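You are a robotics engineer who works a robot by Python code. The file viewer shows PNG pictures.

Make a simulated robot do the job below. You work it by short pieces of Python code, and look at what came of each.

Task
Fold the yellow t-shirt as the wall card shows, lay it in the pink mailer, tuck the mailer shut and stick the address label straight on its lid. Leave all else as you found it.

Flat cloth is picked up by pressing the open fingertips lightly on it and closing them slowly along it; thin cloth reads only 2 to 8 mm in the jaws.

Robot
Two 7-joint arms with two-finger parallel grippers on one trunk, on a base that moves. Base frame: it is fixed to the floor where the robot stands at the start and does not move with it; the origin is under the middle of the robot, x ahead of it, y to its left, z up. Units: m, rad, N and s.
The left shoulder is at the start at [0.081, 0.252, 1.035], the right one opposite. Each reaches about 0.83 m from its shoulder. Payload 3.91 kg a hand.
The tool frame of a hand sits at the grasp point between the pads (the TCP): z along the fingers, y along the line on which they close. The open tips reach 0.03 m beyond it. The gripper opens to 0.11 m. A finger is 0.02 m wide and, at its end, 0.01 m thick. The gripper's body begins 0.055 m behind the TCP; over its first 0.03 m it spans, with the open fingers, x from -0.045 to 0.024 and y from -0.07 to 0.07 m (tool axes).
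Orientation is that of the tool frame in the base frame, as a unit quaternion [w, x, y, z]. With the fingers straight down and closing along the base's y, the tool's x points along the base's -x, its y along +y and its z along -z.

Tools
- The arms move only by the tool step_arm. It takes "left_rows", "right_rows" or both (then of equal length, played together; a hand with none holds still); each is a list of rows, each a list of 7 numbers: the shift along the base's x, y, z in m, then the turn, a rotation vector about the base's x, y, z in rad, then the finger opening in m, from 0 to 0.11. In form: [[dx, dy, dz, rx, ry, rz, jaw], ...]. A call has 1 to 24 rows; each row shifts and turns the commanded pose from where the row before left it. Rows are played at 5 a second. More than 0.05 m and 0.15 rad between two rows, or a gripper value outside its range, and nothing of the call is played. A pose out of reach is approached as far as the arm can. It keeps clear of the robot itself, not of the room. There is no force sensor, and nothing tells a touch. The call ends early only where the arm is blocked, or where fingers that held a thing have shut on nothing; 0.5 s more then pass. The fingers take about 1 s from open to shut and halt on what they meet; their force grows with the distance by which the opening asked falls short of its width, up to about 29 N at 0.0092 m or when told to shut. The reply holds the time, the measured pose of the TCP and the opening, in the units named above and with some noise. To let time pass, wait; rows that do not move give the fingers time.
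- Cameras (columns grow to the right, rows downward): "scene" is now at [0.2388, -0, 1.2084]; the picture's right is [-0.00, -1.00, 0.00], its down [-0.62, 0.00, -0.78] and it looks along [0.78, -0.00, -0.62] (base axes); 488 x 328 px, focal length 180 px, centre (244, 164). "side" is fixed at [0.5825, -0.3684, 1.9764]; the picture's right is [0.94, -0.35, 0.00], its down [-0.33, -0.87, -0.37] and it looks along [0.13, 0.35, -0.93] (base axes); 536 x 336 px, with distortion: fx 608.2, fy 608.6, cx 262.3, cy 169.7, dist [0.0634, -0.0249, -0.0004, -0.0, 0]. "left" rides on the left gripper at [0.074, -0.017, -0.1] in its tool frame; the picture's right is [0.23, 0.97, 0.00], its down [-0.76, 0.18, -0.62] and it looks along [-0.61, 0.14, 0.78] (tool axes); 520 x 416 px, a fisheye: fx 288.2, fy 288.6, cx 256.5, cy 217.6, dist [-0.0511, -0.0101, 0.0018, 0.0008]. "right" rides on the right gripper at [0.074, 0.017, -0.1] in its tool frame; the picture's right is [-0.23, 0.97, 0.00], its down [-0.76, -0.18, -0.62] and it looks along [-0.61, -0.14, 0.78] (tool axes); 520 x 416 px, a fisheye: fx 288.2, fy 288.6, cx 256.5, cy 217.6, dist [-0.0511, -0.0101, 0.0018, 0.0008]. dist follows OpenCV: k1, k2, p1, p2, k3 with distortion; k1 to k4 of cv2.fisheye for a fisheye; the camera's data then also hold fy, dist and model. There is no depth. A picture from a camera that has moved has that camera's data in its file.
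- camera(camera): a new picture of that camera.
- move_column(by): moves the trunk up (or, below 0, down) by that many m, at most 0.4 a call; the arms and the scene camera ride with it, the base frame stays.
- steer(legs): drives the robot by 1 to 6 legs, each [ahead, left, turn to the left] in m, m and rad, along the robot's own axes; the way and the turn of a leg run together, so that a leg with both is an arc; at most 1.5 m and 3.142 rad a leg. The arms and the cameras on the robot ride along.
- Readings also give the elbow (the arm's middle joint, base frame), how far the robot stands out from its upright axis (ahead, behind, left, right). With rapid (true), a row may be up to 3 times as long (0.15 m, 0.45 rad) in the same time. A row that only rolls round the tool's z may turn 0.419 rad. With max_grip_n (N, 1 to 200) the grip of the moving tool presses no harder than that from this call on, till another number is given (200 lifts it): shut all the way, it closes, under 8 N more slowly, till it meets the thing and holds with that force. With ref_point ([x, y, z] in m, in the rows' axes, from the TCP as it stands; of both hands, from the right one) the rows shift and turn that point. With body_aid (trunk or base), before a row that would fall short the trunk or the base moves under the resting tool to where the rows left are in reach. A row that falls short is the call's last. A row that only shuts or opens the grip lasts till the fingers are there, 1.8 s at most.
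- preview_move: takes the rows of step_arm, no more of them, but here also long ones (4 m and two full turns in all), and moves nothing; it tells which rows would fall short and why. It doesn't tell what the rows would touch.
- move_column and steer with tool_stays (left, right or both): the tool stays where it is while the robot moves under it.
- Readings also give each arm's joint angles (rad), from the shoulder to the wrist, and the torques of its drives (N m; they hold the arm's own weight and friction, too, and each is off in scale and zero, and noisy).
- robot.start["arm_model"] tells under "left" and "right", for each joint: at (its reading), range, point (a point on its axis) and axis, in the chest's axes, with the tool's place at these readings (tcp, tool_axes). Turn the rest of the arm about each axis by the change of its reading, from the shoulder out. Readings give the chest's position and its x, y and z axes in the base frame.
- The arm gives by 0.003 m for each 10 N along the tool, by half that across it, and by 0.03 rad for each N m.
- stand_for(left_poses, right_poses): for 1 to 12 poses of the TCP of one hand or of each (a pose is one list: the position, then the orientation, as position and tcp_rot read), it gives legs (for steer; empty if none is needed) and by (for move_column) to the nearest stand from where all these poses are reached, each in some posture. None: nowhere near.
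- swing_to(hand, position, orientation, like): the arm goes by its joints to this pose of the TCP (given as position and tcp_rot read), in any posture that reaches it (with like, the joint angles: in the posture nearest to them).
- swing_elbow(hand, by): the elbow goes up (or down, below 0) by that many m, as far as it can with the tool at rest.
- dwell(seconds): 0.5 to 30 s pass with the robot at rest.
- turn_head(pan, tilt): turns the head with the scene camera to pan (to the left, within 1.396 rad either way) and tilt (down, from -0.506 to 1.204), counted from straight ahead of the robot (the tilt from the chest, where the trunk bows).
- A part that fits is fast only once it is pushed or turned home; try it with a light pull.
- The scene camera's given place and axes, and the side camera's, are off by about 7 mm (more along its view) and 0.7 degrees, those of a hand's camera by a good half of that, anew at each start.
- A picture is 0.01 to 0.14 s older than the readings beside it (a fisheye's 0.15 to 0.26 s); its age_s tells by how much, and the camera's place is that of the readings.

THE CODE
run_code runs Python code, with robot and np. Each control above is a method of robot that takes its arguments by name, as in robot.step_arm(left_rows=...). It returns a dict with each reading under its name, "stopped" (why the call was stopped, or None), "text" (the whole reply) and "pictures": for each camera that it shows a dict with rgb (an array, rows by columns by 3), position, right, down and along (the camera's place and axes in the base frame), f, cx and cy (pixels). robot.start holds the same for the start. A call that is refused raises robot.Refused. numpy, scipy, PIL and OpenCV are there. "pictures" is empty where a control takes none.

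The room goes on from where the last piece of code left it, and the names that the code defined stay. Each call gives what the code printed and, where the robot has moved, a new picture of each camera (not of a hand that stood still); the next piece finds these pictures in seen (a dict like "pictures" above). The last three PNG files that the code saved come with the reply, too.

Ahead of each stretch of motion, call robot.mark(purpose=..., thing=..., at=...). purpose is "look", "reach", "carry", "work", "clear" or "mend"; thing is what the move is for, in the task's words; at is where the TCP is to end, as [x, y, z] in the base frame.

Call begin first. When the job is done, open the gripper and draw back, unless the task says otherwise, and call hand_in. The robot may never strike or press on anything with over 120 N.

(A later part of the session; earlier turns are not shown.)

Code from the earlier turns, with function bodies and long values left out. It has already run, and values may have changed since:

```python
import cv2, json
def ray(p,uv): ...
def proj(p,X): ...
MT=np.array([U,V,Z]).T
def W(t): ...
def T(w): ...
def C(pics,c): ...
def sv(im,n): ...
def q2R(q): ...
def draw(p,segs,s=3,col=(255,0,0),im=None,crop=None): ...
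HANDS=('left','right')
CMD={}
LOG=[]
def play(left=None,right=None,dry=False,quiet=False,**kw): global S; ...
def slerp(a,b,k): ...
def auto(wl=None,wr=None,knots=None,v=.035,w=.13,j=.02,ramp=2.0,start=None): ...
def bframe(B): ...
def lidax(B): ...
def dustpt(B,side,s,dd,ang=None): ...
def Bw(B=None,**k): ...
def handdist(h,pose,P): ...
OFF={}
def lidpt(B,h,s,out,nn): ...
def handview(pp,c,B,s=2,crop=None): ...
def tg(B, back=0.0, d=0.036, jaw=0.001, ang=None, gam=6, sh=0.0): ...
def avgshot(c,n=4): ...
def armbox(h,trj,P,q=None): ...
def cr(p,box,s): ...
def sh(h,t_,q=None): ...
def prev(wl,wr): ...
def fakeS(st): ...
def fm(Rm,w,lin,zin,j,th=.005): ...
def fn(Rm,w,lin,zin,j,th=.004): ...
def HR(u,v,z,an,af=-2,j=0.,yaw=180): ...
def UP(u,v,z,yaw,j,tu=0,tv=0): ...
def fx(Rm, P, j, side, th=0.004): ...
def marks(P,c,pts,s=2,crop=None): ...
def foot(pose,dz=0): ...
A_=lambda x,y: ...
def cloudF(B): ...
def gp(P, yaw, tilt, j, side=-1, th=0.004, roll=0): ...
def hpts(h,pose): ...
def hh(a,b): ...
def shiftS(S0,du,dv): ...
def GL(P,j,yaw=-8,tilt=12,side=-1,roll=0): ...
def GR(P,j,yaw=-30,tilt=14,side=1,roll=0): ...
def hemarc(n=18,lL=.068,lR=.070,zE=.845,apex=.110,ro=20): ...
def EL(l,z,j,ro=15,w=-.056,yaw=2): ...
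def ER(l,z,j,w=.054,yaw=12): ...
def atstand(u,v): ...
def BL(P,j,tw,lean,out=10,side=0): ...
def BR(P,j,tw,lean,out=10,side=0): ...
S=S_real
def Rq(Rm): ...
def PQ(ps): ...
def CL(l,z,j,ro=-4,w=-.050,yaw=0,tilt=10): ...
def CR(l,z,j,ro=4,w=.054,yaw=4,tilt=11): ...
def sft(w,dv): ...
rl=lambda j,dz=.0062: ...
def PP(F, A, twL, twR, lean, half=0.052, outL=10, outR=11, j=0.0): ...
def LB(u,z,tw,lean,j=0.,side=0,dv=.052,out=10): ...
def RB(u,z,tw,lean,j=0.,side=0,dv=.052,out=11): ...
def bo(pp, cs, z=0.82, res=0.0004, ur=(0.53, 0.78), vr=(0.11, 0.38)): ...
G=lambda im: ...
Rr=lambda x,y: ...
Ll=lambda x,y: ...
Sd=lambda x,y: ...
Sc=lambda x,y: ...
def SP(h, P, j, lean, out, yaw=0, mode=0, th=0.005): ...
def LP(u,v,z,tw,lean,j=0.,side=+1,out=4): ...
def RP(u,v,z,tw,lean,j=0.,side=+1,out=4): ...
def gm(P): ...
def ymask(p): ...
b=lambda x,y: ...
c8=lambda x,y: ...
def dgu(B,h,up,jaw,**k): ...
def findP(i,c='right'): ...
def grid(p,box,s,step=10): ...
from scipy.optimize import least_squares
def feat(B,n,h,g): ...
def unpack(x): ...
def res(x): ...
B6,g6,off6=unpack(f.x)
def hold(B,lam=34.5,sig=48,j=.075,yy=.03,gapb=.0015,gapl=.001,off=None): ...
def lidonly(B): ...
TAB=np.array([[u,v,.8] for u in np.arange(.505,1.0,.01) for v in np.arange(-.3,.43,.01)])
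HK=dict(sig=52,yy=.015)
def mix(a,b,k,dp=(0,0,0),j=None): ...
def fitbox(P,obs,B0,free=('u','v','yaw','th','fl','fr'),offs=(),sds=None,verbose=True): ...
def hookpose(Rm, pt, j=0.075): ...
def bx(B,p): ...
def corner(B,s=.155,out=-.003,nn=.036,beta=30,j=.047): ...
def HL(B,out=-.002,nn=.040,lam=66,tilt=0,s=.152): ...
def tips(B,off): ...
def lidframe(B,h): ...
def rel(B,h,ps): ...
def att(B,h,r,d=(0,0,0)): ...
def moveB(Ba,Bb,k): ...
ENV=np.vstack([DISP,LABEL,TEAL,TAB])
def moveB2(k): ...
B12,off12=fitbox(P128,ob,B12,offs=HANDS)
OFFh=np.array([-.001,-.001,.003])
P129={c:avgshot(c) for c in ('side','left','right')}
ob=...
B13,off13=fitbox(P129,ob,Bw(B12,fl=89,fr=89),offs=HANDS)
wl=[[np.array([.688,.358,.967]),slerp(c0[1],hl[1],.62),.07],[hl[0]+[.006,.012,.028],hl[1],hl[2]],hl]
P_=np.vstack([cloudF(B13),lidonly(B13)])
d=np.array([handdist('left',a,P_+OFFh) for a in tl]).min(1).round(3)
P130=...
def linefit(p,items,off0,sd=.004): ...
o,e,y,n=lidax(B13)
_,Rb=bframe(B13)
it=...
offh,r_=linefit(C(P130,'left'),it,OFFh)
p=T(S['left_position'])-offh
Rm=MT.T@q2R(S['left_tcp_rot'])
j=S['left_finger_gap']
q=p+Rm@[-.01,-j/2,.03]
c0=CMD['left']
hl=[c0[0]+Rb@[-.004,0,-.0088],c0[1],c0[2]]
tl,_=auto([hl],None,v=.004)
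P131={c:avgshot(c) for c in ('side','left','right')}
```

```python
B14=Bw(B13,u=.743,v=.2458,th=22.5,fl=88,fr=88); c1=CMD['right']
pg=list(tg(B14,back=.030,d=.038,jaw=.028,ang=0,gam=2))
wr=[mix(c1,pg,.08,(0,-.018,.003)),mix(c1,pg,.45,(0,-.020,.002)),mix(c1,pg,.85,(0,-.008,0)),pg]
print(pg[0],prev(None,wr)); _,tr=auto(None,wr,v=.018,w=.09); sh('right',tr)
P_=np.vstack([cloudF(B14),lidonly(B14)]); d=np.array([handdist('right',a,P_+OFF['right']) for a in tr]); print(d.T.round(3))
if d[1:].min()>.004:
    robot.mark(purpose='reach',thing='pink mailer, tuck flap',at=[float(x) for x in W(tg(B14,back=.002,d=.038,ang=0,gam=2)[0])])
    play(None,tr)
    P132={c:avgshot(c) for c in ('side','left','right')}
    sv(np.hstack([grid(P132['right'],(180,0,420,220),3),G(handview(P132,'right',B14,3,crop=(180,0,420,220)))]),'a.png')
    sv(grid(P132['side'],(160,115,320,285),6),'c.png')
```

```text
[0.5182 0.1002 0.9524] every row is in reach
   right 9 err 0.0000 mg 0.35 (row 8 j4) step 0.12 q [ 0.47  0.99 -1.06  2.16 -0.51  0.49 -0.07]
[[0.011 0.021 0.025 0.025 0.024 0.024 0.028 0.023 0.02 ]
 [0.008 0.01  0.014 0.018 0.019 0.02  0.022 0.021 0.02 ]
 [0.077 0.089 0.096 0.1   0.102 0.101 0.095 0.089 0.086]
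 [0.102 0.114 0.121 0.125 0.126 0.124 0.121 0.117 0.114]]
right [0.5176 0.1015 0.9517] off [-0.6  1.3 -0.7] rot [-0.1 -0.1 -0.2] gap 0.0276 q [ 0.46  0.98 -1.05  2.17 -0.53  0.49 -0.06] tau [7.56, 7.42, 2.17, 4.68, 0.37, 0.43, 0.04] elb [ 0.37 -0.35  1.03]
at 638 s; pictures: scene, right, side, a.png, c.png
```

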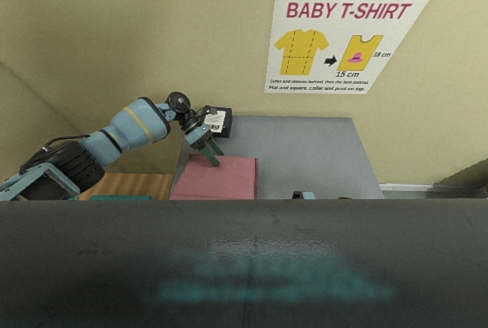

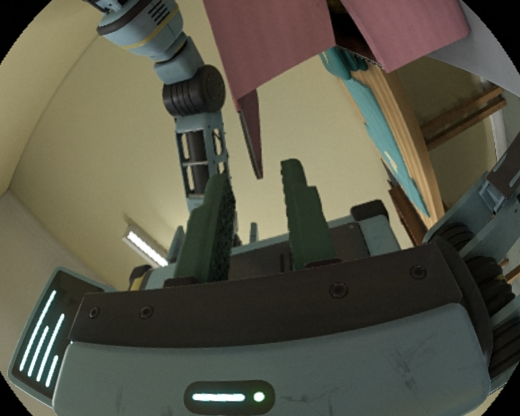

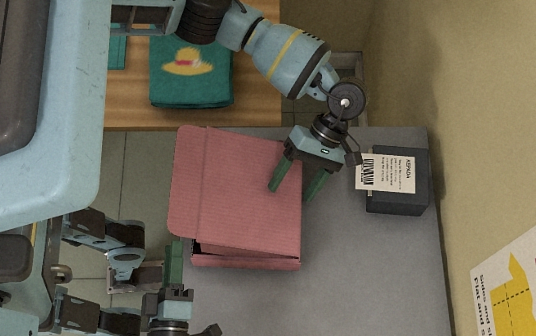

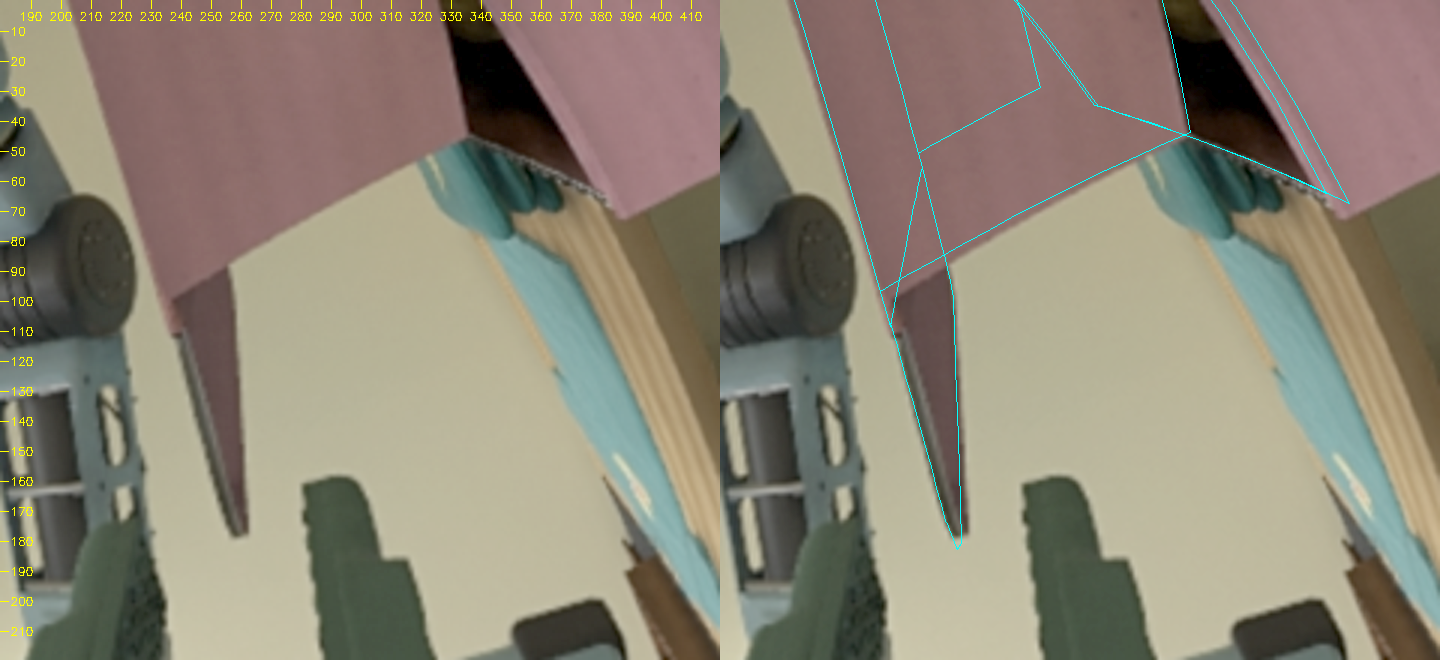

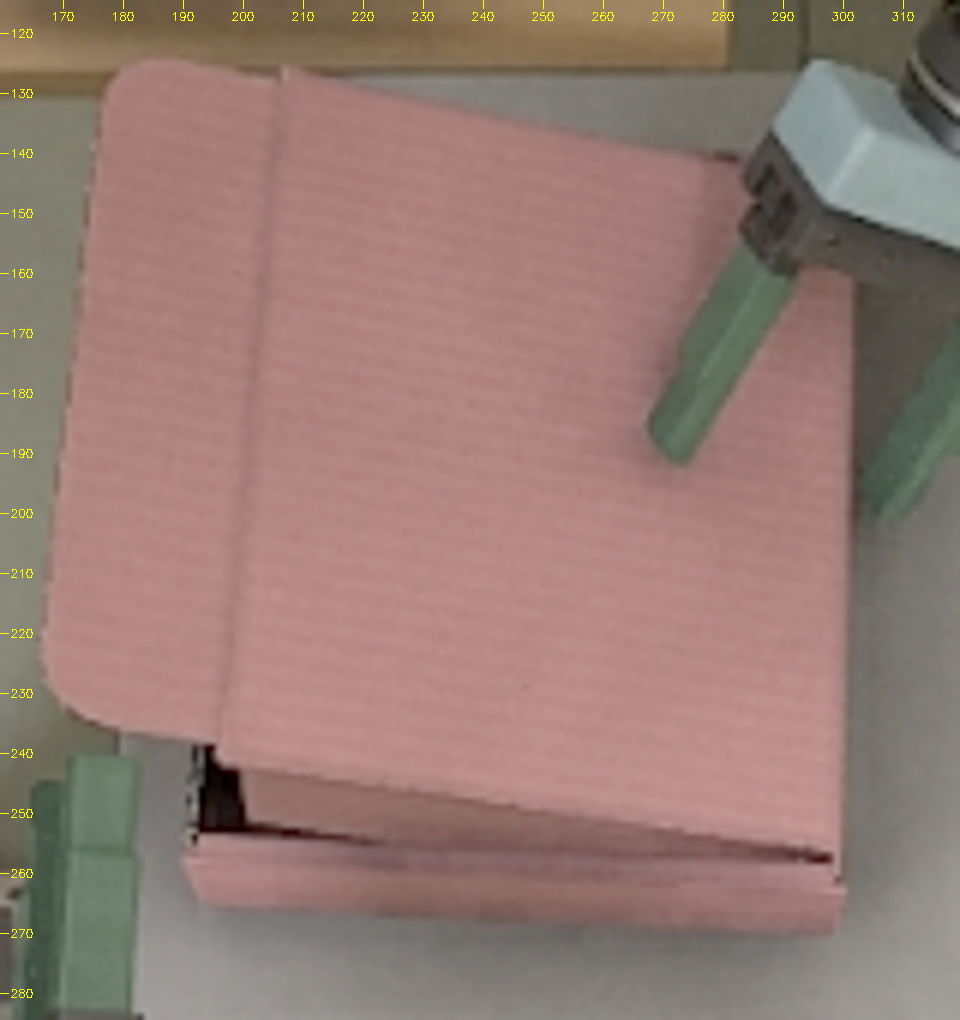

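```python
ob=[('side','crease','left',(206.6,125.5)),('side','crease','right',(195.7,241.3)),('side','bout','right',(300.5,263)),('side','fout','right',(190,257.7)),('side','hinge','right',(299,257.7)),('side','dlow','right',(200.5,251.5)),
('right','crease','right',(238,111)),('right','dtop','right',(237.5,100)),('right','dlow','right',(335.5,45)),('right','fout','right',(388,73)),('right','frim','right',(382,66))]
B14,off14=fitbox(P132,ob,B14,free=('u','v','yaw','th','fr'),offs=('right',))
o,e,y,n=lidax(B14); sd_=C(P132,'side')
def onplane(p,px,o_,n_):
    c=T(p['position']); d=MT.T@ray(p,np.array(px,float)); return c+d*((o_-c)@n_)/(d@n_)
for px in[(201.3,180),(171.3,180),(175.6,140),(167.2,218),(192,237.5),(182,236),(203,127.2),(190,124.7),(195.7,241.3),(206.6,125.5)]:
    q=onplane(sd_,px,o,n); print(px,'s %.4f y %.4f'%((q-o)@e,(q-o)@y))
p=T(S['right_position'])-off14['right']; Rm=MT.T@q2R(S['right_tcp_rot']); q=p+Rm@[0,0,.03]; print('tip centre d %.4f y %.4f n %.4f'%((q-o)@e-B14['Lp'],(q-o)@y,(q-o)@n))
sv(draw(sd_,[W(f_) for f_ in foot([T(S['right_position'])-off14['right'],Rm,S['right_finger_gap']])],s=8,crop=(150,215,230,275)),'a.png')
sv(grid(P132['right'],(220,85,280,190),8),'b.png')
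```

```text
{'u': 0.7436, 'v': 0.2455, 'yaw': -2.529, 'th': 22.0401, 'fr': 87.1019} {'right': array([-0.0017, -0.0016,  0.0001])} [[0.5, 0.8], [0.4, -0.2], [-1.5, 0.7], [0.0, 0.4], [-0.2, -1.4], [0.6, -0.1], [-0.3, 0.3], [0.1, -0.7], [0.4, 0.5], [0.5, -0.6], [-0.6, 0.2]]
(201.3, 180) s 0.2002 y 0.0026
(171.3, 180) s 0.2551 y -0.0078
(175.6, 140) s 0.2556 y 0.0707
(167.2, 218) s 0.2545 y -0.0787
(192, 237.5) s 0.2070 y -0.1067
(182, 236) s 0.2250 y -0.1067
(203, 127.2) s 0.2066 y 0.1081
(190, 124.7) s 0.2319 y 0.1075
(195.7, 241.3) s 0.1997 y -0.1124
(206.6, 125.5) s 0.2000 y 0.1132
tip centre d 0.0367 y -0.1222 n 0.0006
at 638 s; pictures: a.png, b.png
```

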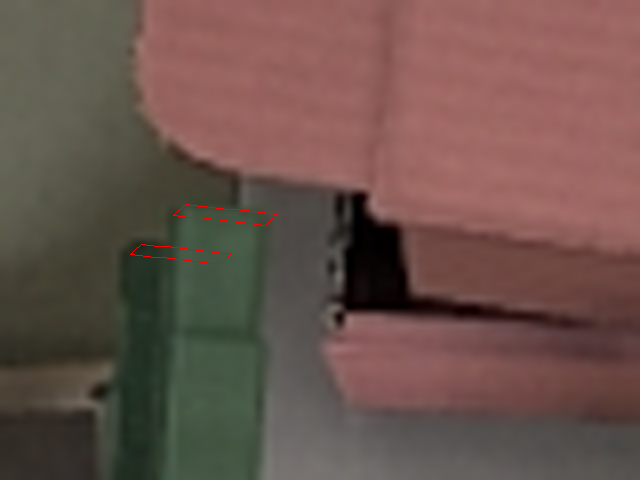

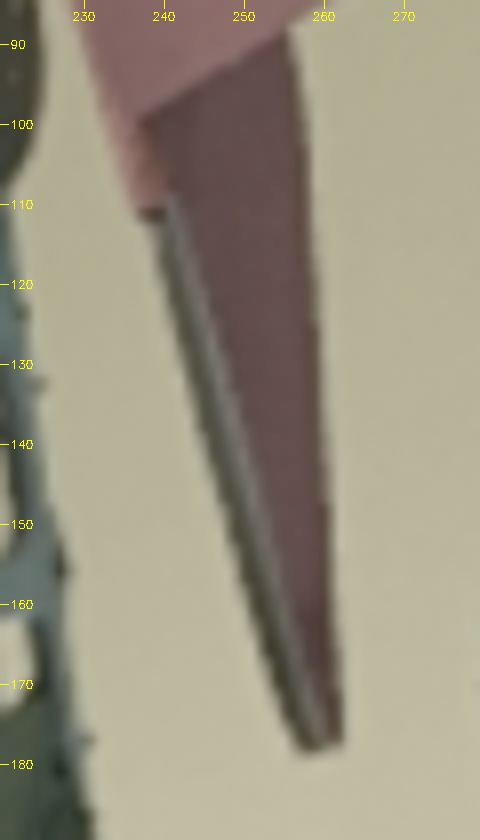

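```python
OFF['right']=off14['right']-.001*e
def TG(ang,th=None,jaw=0.,dp=(0,0,0)):
    B=B14 if th is None else Bw(B14,th=th); p,Rm,j=tg(B,back=-.0017,d=.0385,jaw=jaw,ang=ang,gam=2); return [p+bframe(B)[1]@np.array(dp),Rm,j]
g0=TG(0,jaw=.014)
print(prev(None,[g0]+[TG(a) for a in(25,50,75,100)]+[TG(105,18),TG(105,14)]))
_,tr=auto(None,[g0],v=.010); tr+=[TG(0)]
_,t2=auto(None,[TG(a) for a in(8,16,25)],v=.008,w=.08,start={'right':tr[-1]})
_,t3=auto(None,[TG(a) for a in(40,55,70,85,100)]+[TG(105,18),TG(105,14)],v=.008,w=.09,start={'right':t2[-1]})
sh('right',tr+t2+t3); print(armbox('right',t3,TAB).min(),handdist('right',t3[-1],TAB))
r=play(None,tr); print(r['right_finger_gap'])
if r['right_finger_gap']>.0003:
    robot.mark(purpose='work',thing='pink mailer, fold the tuck flap and lead it in',at=[float(x) for x in W(TG(105,14.5)[0])])
    play(None,t2)
P133={c:avgshot(c) for c in ('side','left','right')}
B_=Bw(B14,ft=25)
sv(np.hstack([grid(P133['right'],(180,0,420,220),3),G(handview(P133,'right',B_,3,crop=(180,0,420,220)))]),'a.png')
sv(grid(P133['side'],(160,115,320,285),6),'c.png')
```

```text
every row is in reach
   right 36 err 0.0001 mg 0.35 (row 2 j4) step 0.09 q [ 0.19  0.61 -0.7   1.89 -1.05  0.74 -1.75]
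0.028 [0.0624 0.0622 0.0204 0.1137]
right [0.5167 0.1349 0.952 ] off [-1.   1.7 -0.8] rot [-0.1 -0.3  0.1] gap 0.002 q [ 0.53  0.9  -1.14  2.16 -0.6   0.4  -0.  ] tau [8.61, 6.52, 1.87, 5.72, 0.31, 0.4, 0.06] elb [ 0.39 -0.33  1.02]
0.002
right [0.5137 0.1349 0.9357] off [-1.3  1.5 -0.8] rot [0.  0.8 0.2] gap 0.002 q [ 0.43  0.86 -1.04  2.13 -0.74  0.46 -0.34] tau [9.05, 5.93, 2.85, 5.26, 0.14, -0.3, -0.29] elb [ 0.37 -0.32  1.  ]
at 642 s; pictures: scene, right, side, a.png, c.png
```

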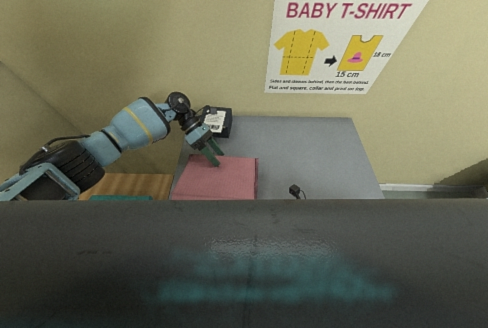

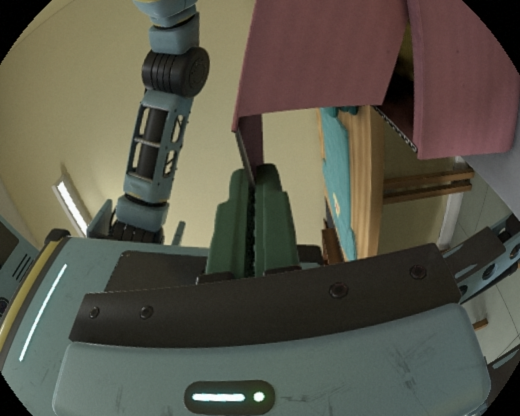

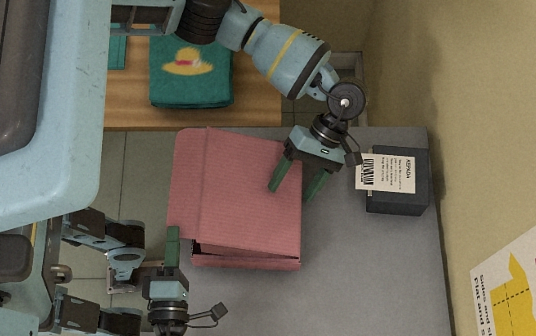

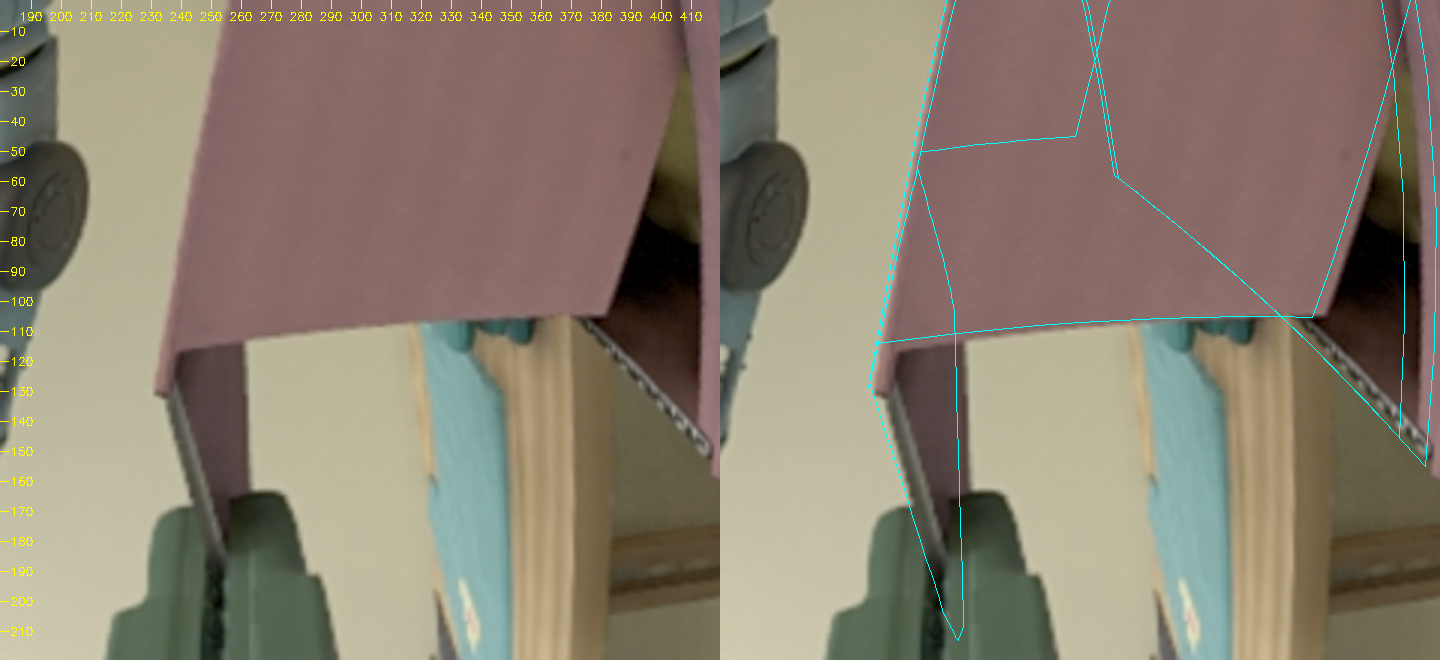

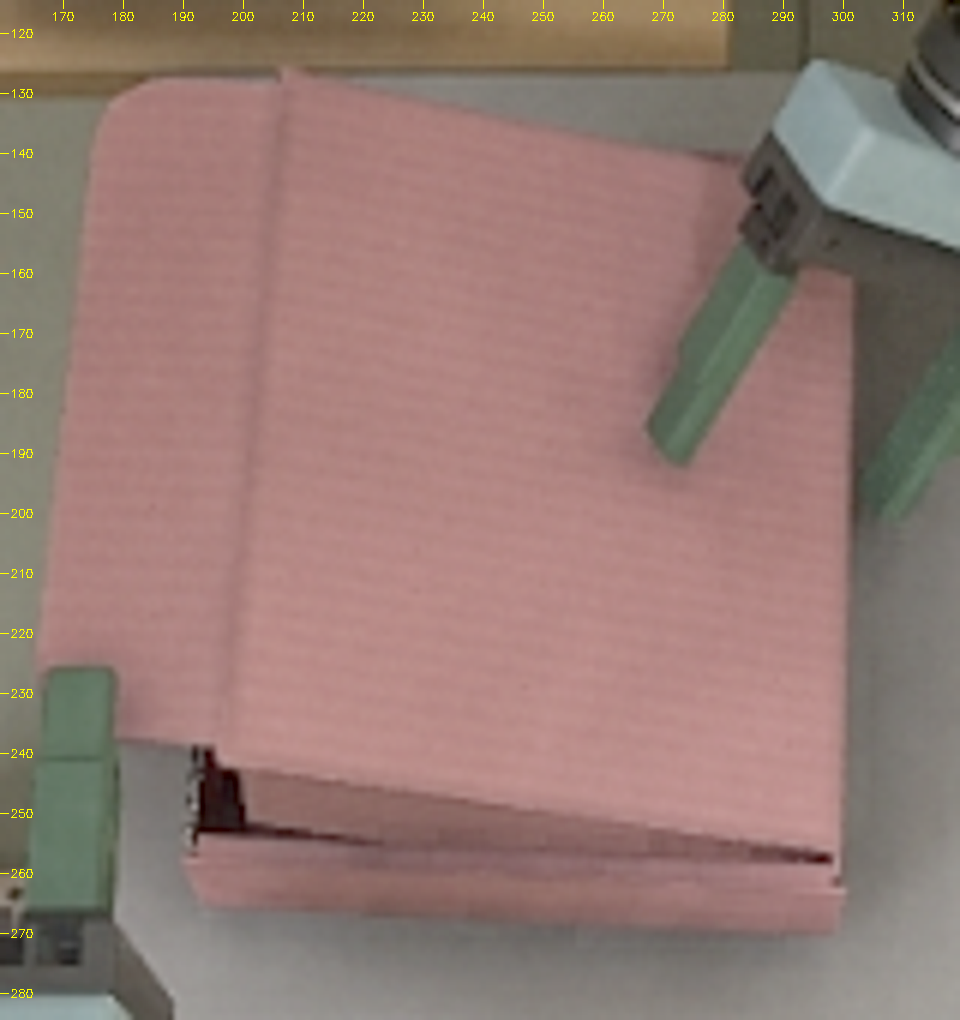

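```python
_,t2=auto(None,[TG(a) for a in(35,45,55,65,75,85)],v=.008,w=.085)
r=play(None,t2); print(r['left_joint torques'])
P134={c:avgshot(c) for c in ('side','left','right')}
B_=Bw(B14,ft=85)
sv(np.hstack([grid(P134['right'],(180,40,440,280),3),G(handview(P134,'right',B_,3,crop=(180,40,440,280)))]),'a.png')
sv(grid(P134['side'],(160,115,320,285),6),'c.png')
```

```text
right [0.5347 0.1341 0.9026] off [-1.   1.7 -1.9] rot [-0.4  0.4  0.2] gap 0.002 q [ 0.26  0.72 -0.81  2.   -1.01  0.62 -1.21] tau [8.71, 5.52, 1.96, 6.47, 0.69, 0.18, -0.21] elb [ 0.34 -0.29  0.97]
[16.71, 0.77, 4.88, 1.08, 0.1, -0.16, -0.21]
at 645 s; pictures: scene, right, side, a.png, c.png
```

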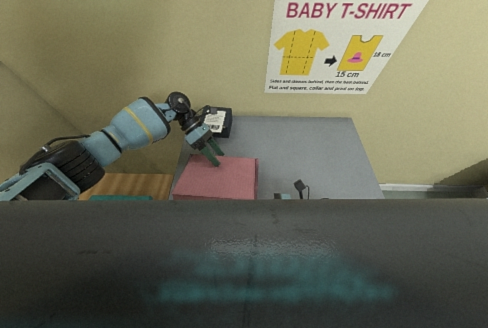

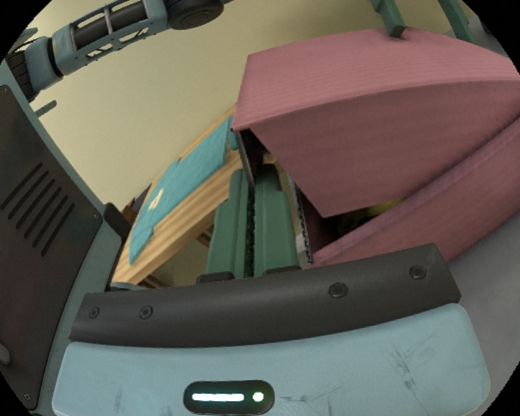

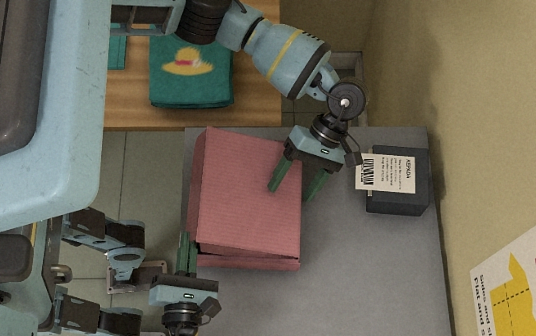

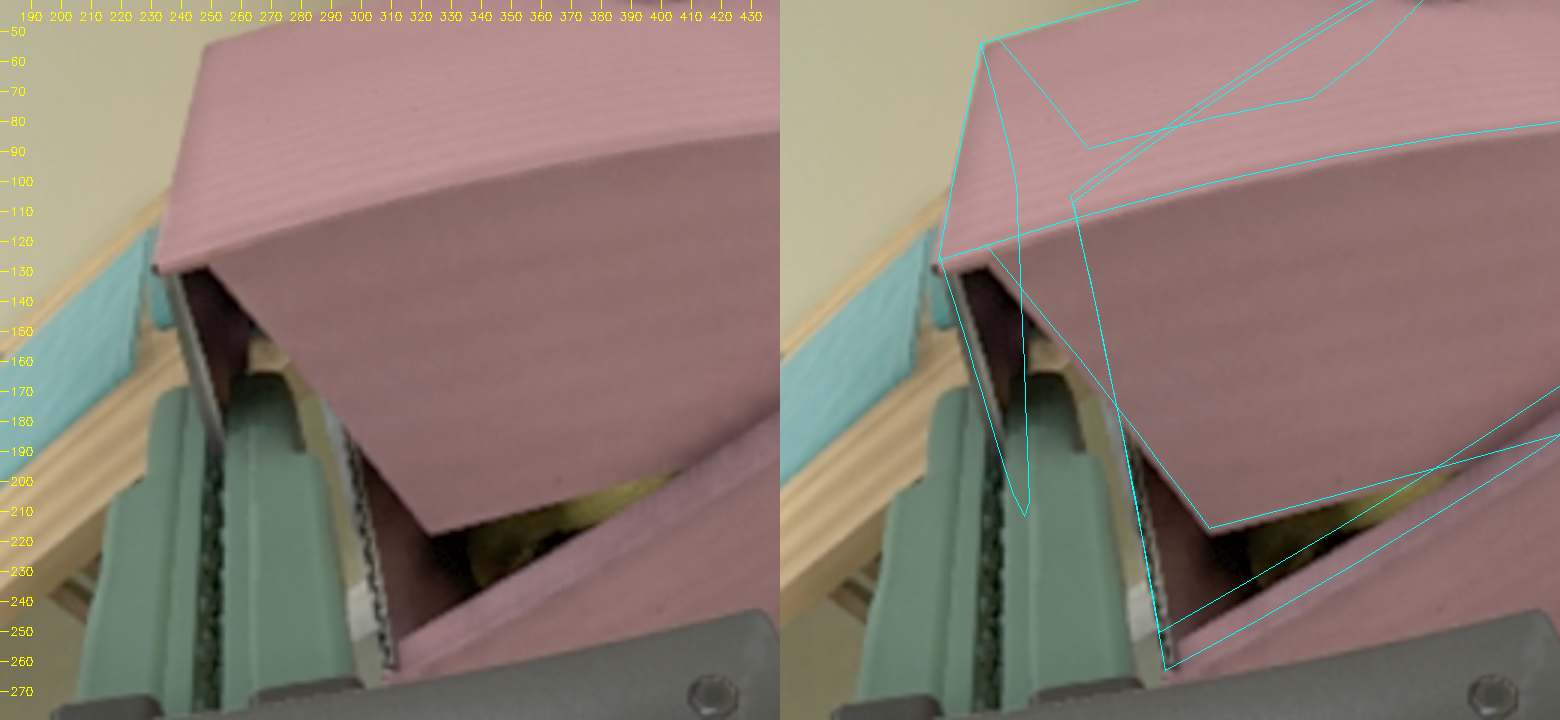

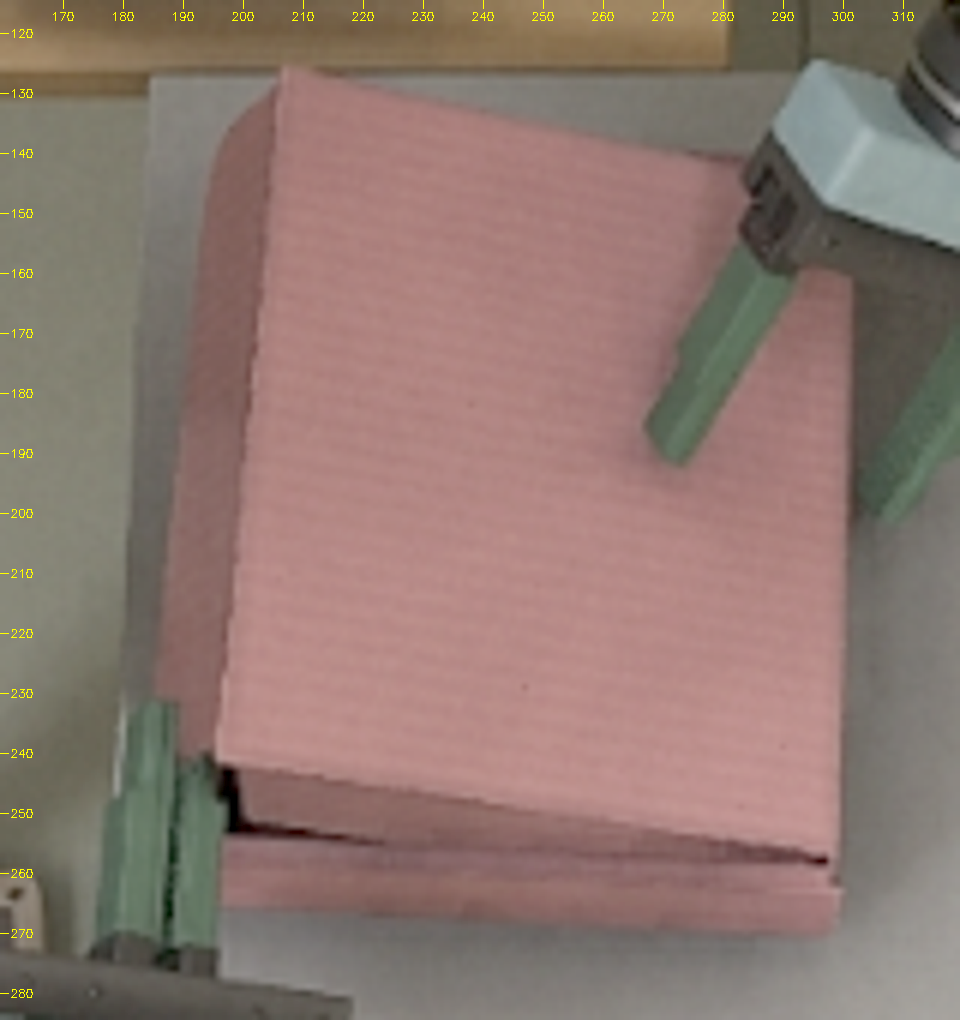

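```python
sv(grid(P134['right'],(220,110,340,280),6),'a.png')
pr_=C(P134,'right'); pt=T(S['right_position']); Rt=MT.T@q2R(S['right_tcp_rot'])
def tool_onz(p,px,zt):
    q=onplane(p,px,pt+Rt[:,2]*zt,Rt[:,2]); return ((q-pt)@Rt).round(4)
B_=Bw(B14,ft=85); o,e,y,n=lidax(B_); oo=o+OFF['right']
print('dust plane in tool z',((dustpt(B_,'right',.18,.03)+OFF['right']-pt)@Rt).round(4),'crease end',((lidpt(B_,'right',B_['Lp'],0,0)+OFF['right']-pt)@Rt).round(4),'frim',((feat(B_,'frim','right',g6)+OFF['right']-pt)@Rt).round(4))
for nm,px,zt in[('crease',(233,129),.0085),('dtop',(249,128),.008),('dlow',(322.5,218),.006),('tuck edge top',(237,132),.0135),('tuck edge low',(252.5,185),.0135),('inner finger step',(280,190),.004),('inner finger tip',(274,166),.03),('inner pad',(255,190),.004),('outer finger step',(226.5,199),.004),('frim',(311,262),.0035)]:
    print(nm,tool_onz(pr_,px,zt))
```

```text
dust plane in tool z [0.0125 0.0218 0.0046] crease end [ 0.0405 -0.0001  0.0049] frim [-0.035   0.02    0.0048]
crease [ 0.038  -0.0008  0.0085]
dtop [0.0371 0.0057 0.008 ]
dlow [-0.0148  0.0301  0.006 ]
tuck edge top [ 0.0345 -0.0004  0.0135]
tuck edge low [ 0.0066 -0.0002  0.0135]
inner finger step [0.0071 0.0125 0.004 ]
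inner finger tip [0.0057 0.0108 0.03  ]
inner pad [0.0096 0.0017 0.004 ]
outer finger step [ 0.0078 -0.0119  0.004 ]
frim [-0.0423  0.0211  0.0035]
at 645 s; pictures: a.png
```

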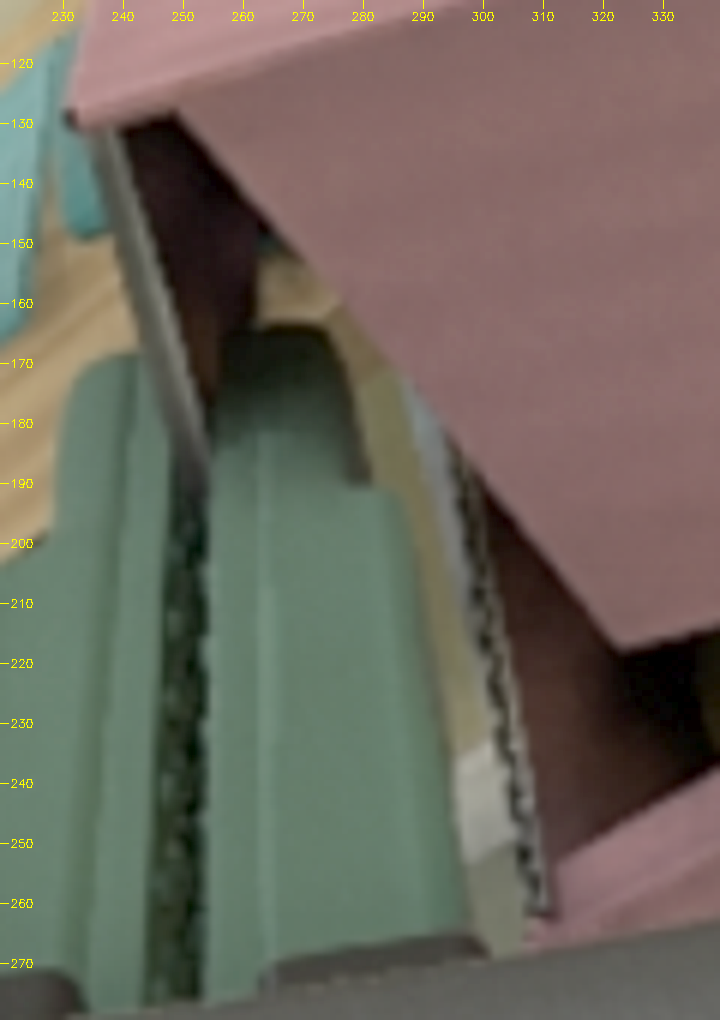

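```python
L0=[CMD['left'][0].copy(),CMD['left'][1].copy(),CMD['left'][2]]; TH0=22.0
def LH(th,dp=(0,0,0)):
    Rb=bframe(B14)[1]; a,b=np.radians([TH0,th]); return [L0[0]+Rb@(np.array([-.063*(np.cos(b)-np.cos(a)),0,.063*(np.sin(b)-np.sin(a))])+np.array(dp)),L0[1],L0[2]]
wl=[LH(20.5),LH(18.3)]; wr=[TG(91,20.3),TG(96,18)]
tl,tr=auto(wl,wr,v=.004,w=.04); r=play(tl,tr)
P135={c:avgshot(c) for c in ('side','left','right')}
sv(np.hstack([grid(P135['right'],(215,110,335,280),6),grid(P135['side'],(170,110,283,280),6)]),'a.png')
```

```text
left [0.7333 0.2714 0.8904] off [-0.2  1.1  1.4] rot [-0.1  0.3  0.2] gap 0.075 q [ 1.27  0.4  -1.25  1.07 -1.18  1.52 -0.9 ] tau [17.26, 1.5, 5.21, 1.18, 0.2, -0.14, -0.17] elb [0.56 0.53 1.08]
right [0.5393 0.1338 0.8865] off [-1.   1.6 -1.4] rot [-0.4  0.5 -0.1] gap 0.002 q [ 0.22  0.66 -0.75  1.95 -1.04  0.68 -1.48] tau [7.57, 4.86, 1.43, 6.6, 0.72, 0.08, -0.15] elb [ 0.32 -0.28  0.96]
at 647 s; pictures: scene, right, left, side, a.png
```

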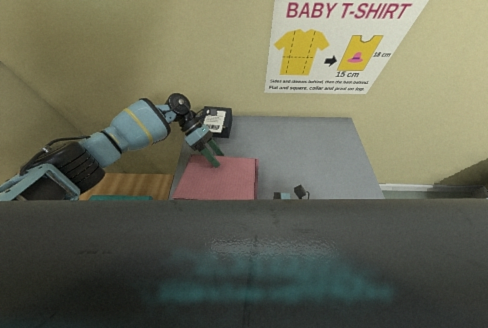

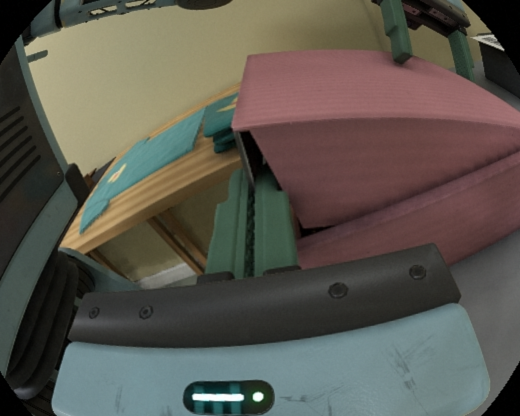

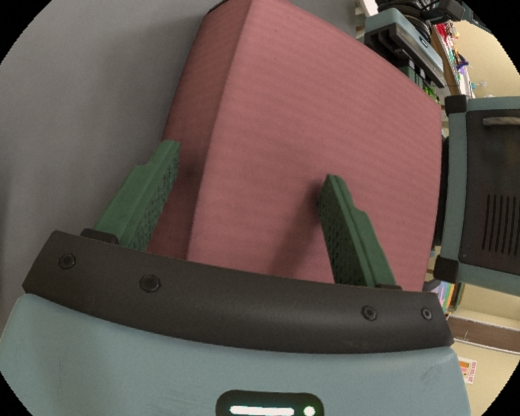

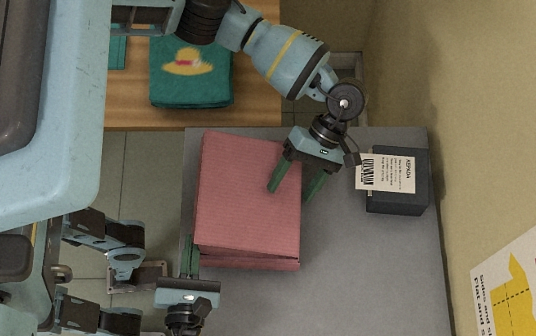

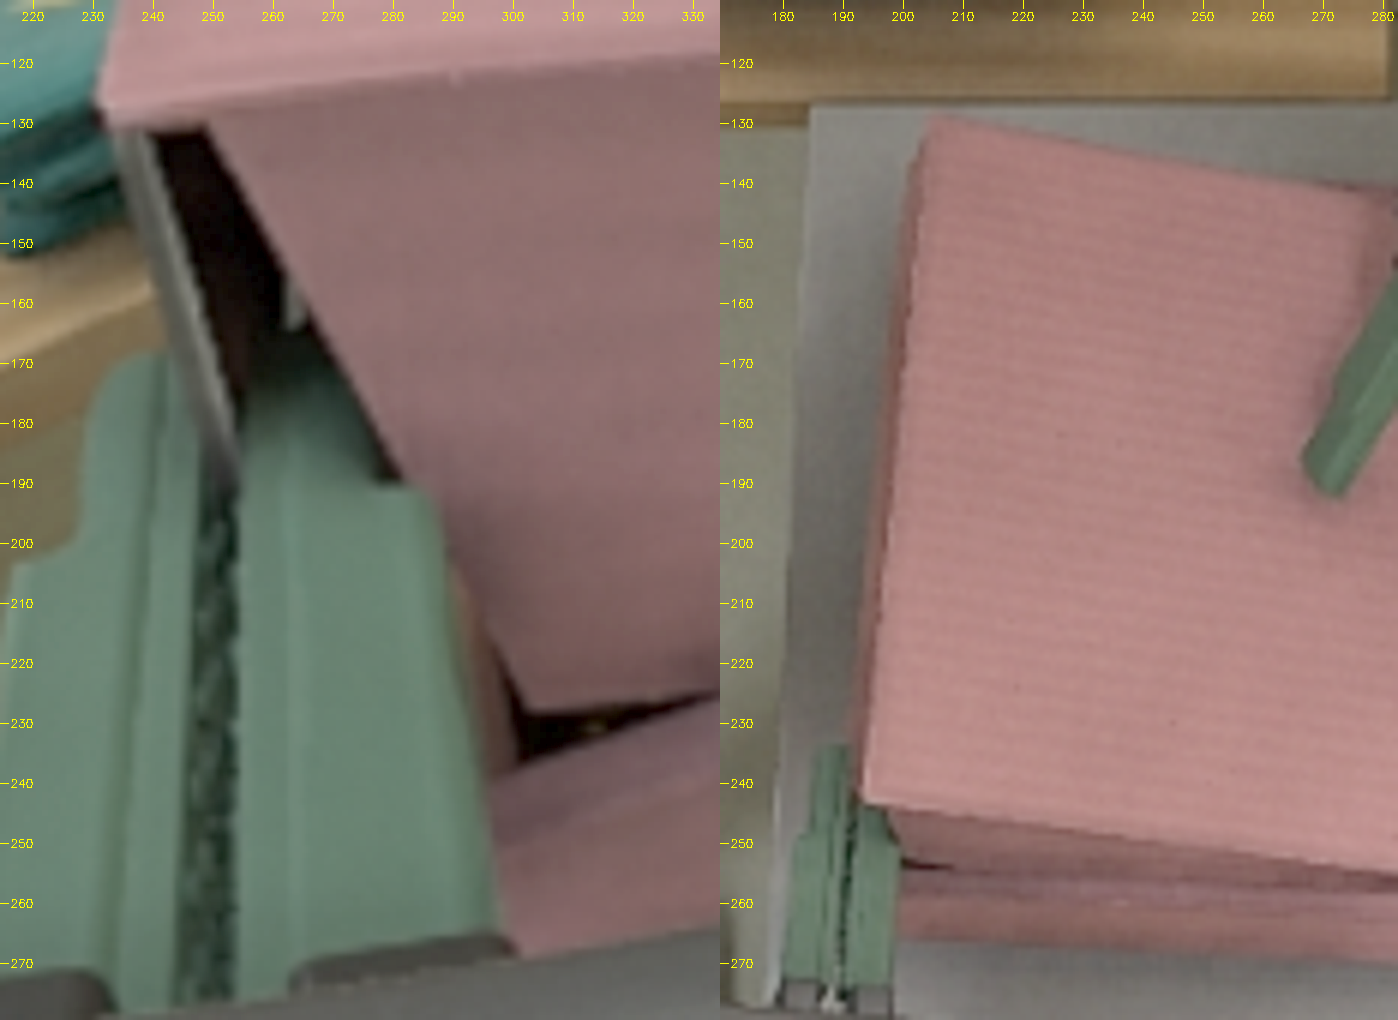

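```python
tl,tr=auto([LH(17.3)],[TG(99,17)],v=.003,w=.025); r=play(tl,tr)
P136={c:avgshot(c,10) for c in ('side','right')}
sv(np.hstack([grid(P136['right'],(215,110,335,280),5),grid(P136['side'],(180,165,230,250),10),grid(P135['side'],(180,165,230,250),10)]),'a.png')
def prof(P):
    p=C(P,'side'); o,Rb=bframe(B14); xs=np.arange(-.212,-.185,.0005); ys=np.arange(-.07,.08,.001)
    X=W(np.array([o+Rb@[x,y_,-.001] for x in xs for y_ in ys])); uv=proj(p,X).astype(np.float32).reshape(len(xs),len(ys),2)
    im=cv2.remap(p['rgb'].astype(np.float32),uv[...,0],uv[...,1],cv2.INTER_CUBIC); return xs,im
for nm,P in(('96',P135),('99',P136)):
    xs,im=prof(P); print(nm); print(np.c_[xs*1000,im[...,0].mean(1),im[...,1].mean(1),im[...,1].std(1)].round(0)[8:44:2].T.astype(int))
```

```text
left [0.7332 0.2712 0.8893] off [-0.   0.8  1.4] rot [0.  0.3 0.2] gap 0.075 q [ 1.27  0.4  -1.25  1.06 -1.18  1.52 -0.9 ] tau [17.28, 0.49, 5.44, 1.56, 0.33, -0.37, -0.14] elb [0.56 0.53 1.08]
right [0.5409 0.1339 0.8823] off [-1.   1.8 -1.9] rot [-0.3  0.4  0.3] gap 0.002 q [ 0.21  0.64 -0.73  1.93 -1.05  0.7  -1.56] tau [6.42, 5.24, 1.31, 6.11, 0.63, 0.17, -0.15] elb [ 0.32 -0.27  0.95]
96
[[-208 -207 -206 -205 -204 -203 -202 -201 -200 -199 -198 -197 -196 -195 -194 -193 -192 -191]
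 [  66   68   73   79   83   85   84   84   93  112  128  134  136  138  141  143  146  147]
 [  58   58   58   58   58   56   53   50   57   73   86   90   90   90   92   94   95   96]
 [   6    6    4    3    4    4    4    4    6    7    6    4    4    5    4    5    5    5]]
99
[[-208 -207 -206 -205 -204 -203 -202 -201 -200 -199 -198 -197 -196 -195 -194 -193 -192 -191]
 [  63   64   64   57   47   49   66   90  111  126  133  135  137  140  143  145  146  146]
 [  59   60   60   51   37   34   44   61   76   86   89   89   89   91   93   95   96   96]
 [   5    6    6    9   13   14   12    8    9    7    5    4    4    4    4    5    5    5]]
at 649 s; pictures: scene, right, side, a.png
```

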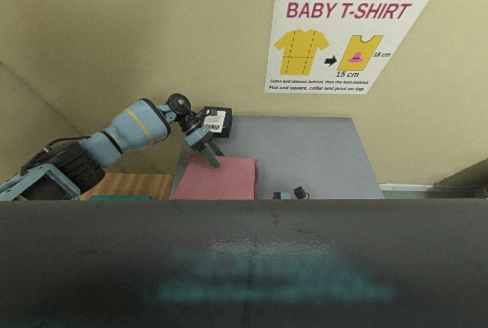

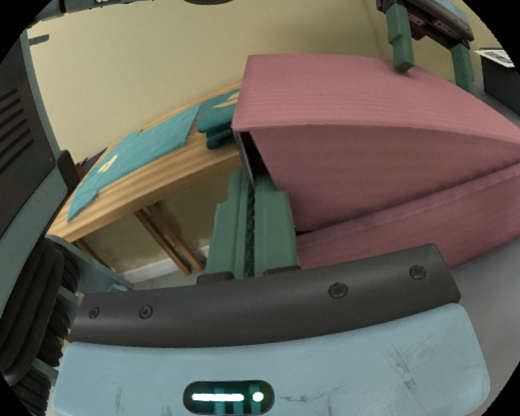

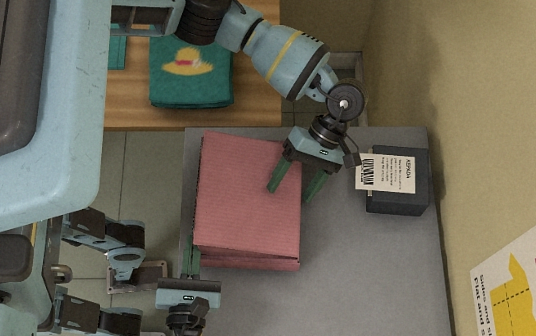

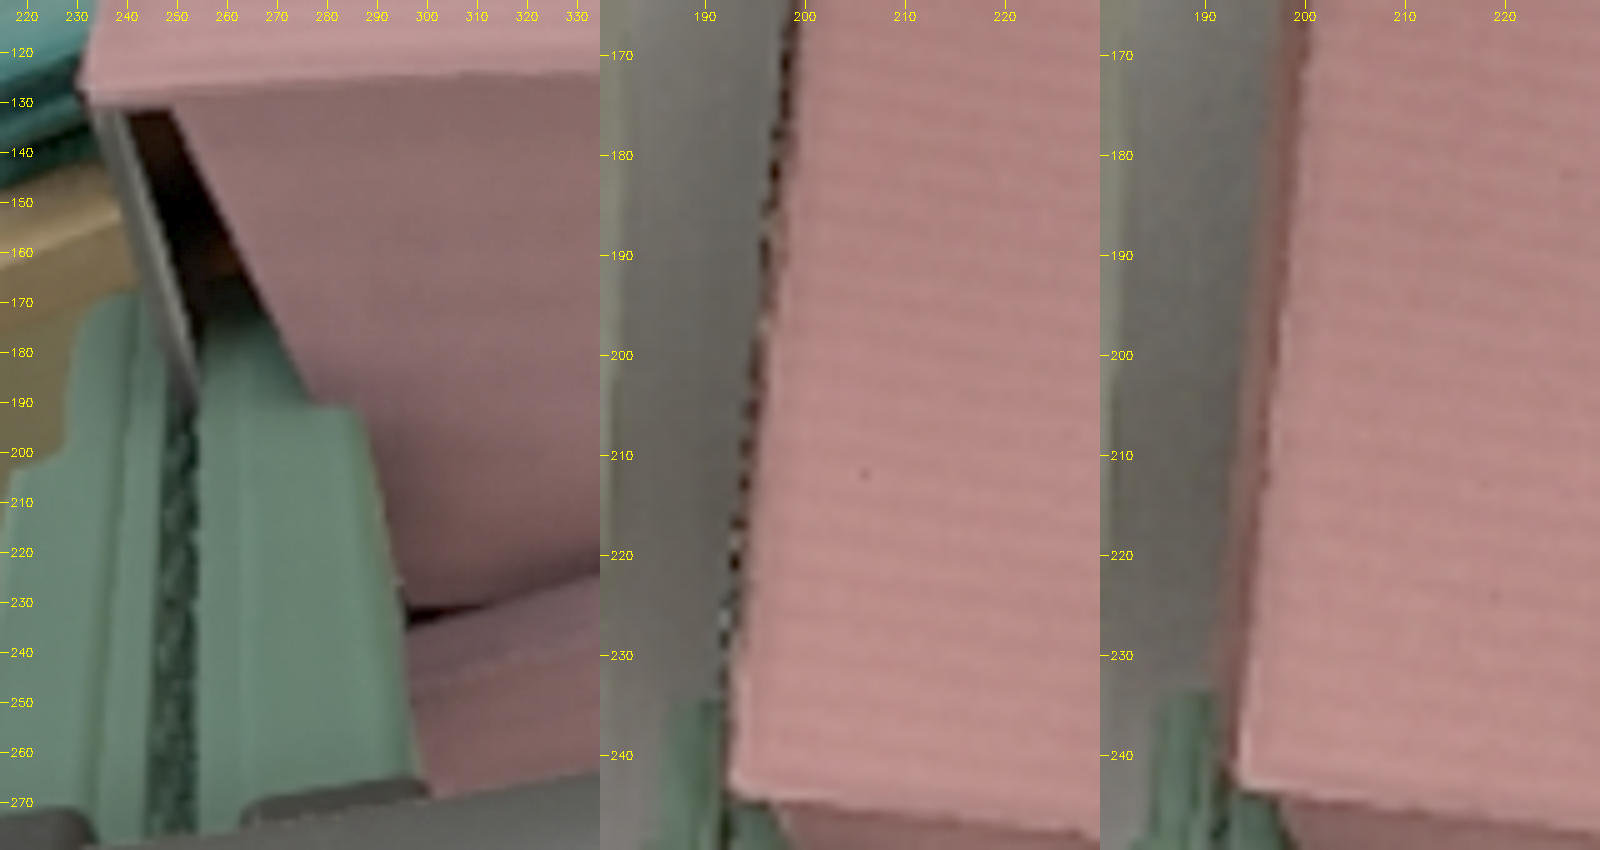

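```python
tl,tr=auto([LH(15.7)],[TG(100,15.3)],v=.002,w=.02); r=play(tl,tr)
P137={c:avgshot(c,8) for c in ('side','right')}
sv(np.hstack([grid(P137['right'],(215,110,335,280),5),grid(P137['side'],(180,165,230,250),10),grid(P137['right'],(280,170,380,255),5).repeat(2,0)[:850]]),'a.png')
xs,im=prof(P137); print(np.c_[xs*1000,im[...,0].mean(1),im[...,1].mean(1),im[...,1].std(1)].round(0)[8:44:2].T.astype(int))
for r in LOG[-4:]: print(r['right_joint torques'],r['left_joint torques'])
```

```text
left [0.7326 0.2715 0.8875] off [-0.1  1.1  1.2] rot [0.  0.3 0.2] gap 0.075 q [ 1.27  0.4  -1.25  1.06 -1.18  1.52 -0.9 ] tau [17.21, 0.38, 5.47, 1.45, 0.32, -0.35, -0.14] elb [0.56 0.53 1.08]
right [0.5412 0.1338 0.8769] off [-0.9  1.7 -1.4] rot [-0.4  0.3  0.1] gap 0.002 q [ 0.2   0.63 -0.72  1.91 -1.06  0.72 -1.62] tau [6.23, 4.86, 1.03, 6.11, 0.6, 0.32, -0.17] elb [ 0.32 -0.27  0.95]
[[-208 -207 -206 -205 -204 -203 -202 -201 -200 -199 -198 -197 -196 -195 -194 -193 -192 -191]
 [  62   63   63   55   43   46   73  106  126  132  134  137  140  143  145  146  146  146]
 [  59   60   59   49   34   32   52   77   89   90   89   89   91   93   94   95   95   95]
 [   5    6    7    9   13   13   12   11    7    4    4    4    4    4    5    5    5    5]]
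[8.71, 5.52, 1.96, 6.47, 0.69, 0.18, -0.21] [16.71, 0.77, 4.88, 1.08, 0.1, -0.16, -0.21]
[7.57, 4.86, 1.43, 6.6, 0.72, 0.08, -0.15] [17.26, 1.5, 5.21, 1.18, 0.2, -0.14, -0.17]
[6.42, 5.24, 1.31, 6.11, 0.63, 0.17, -0.15] [17.28, 0.49, 5.44, 1.56, 0.33, -0.37, -0.14]
[6.23, 4.86, 1.03, 6.11, 0.6, 0.32, -0.17] [17.21, 0.38, 5.47, 1.45, 0.32, -0.35, -0.14]
at 650 s; pictures: scene, right, side, a.png
```

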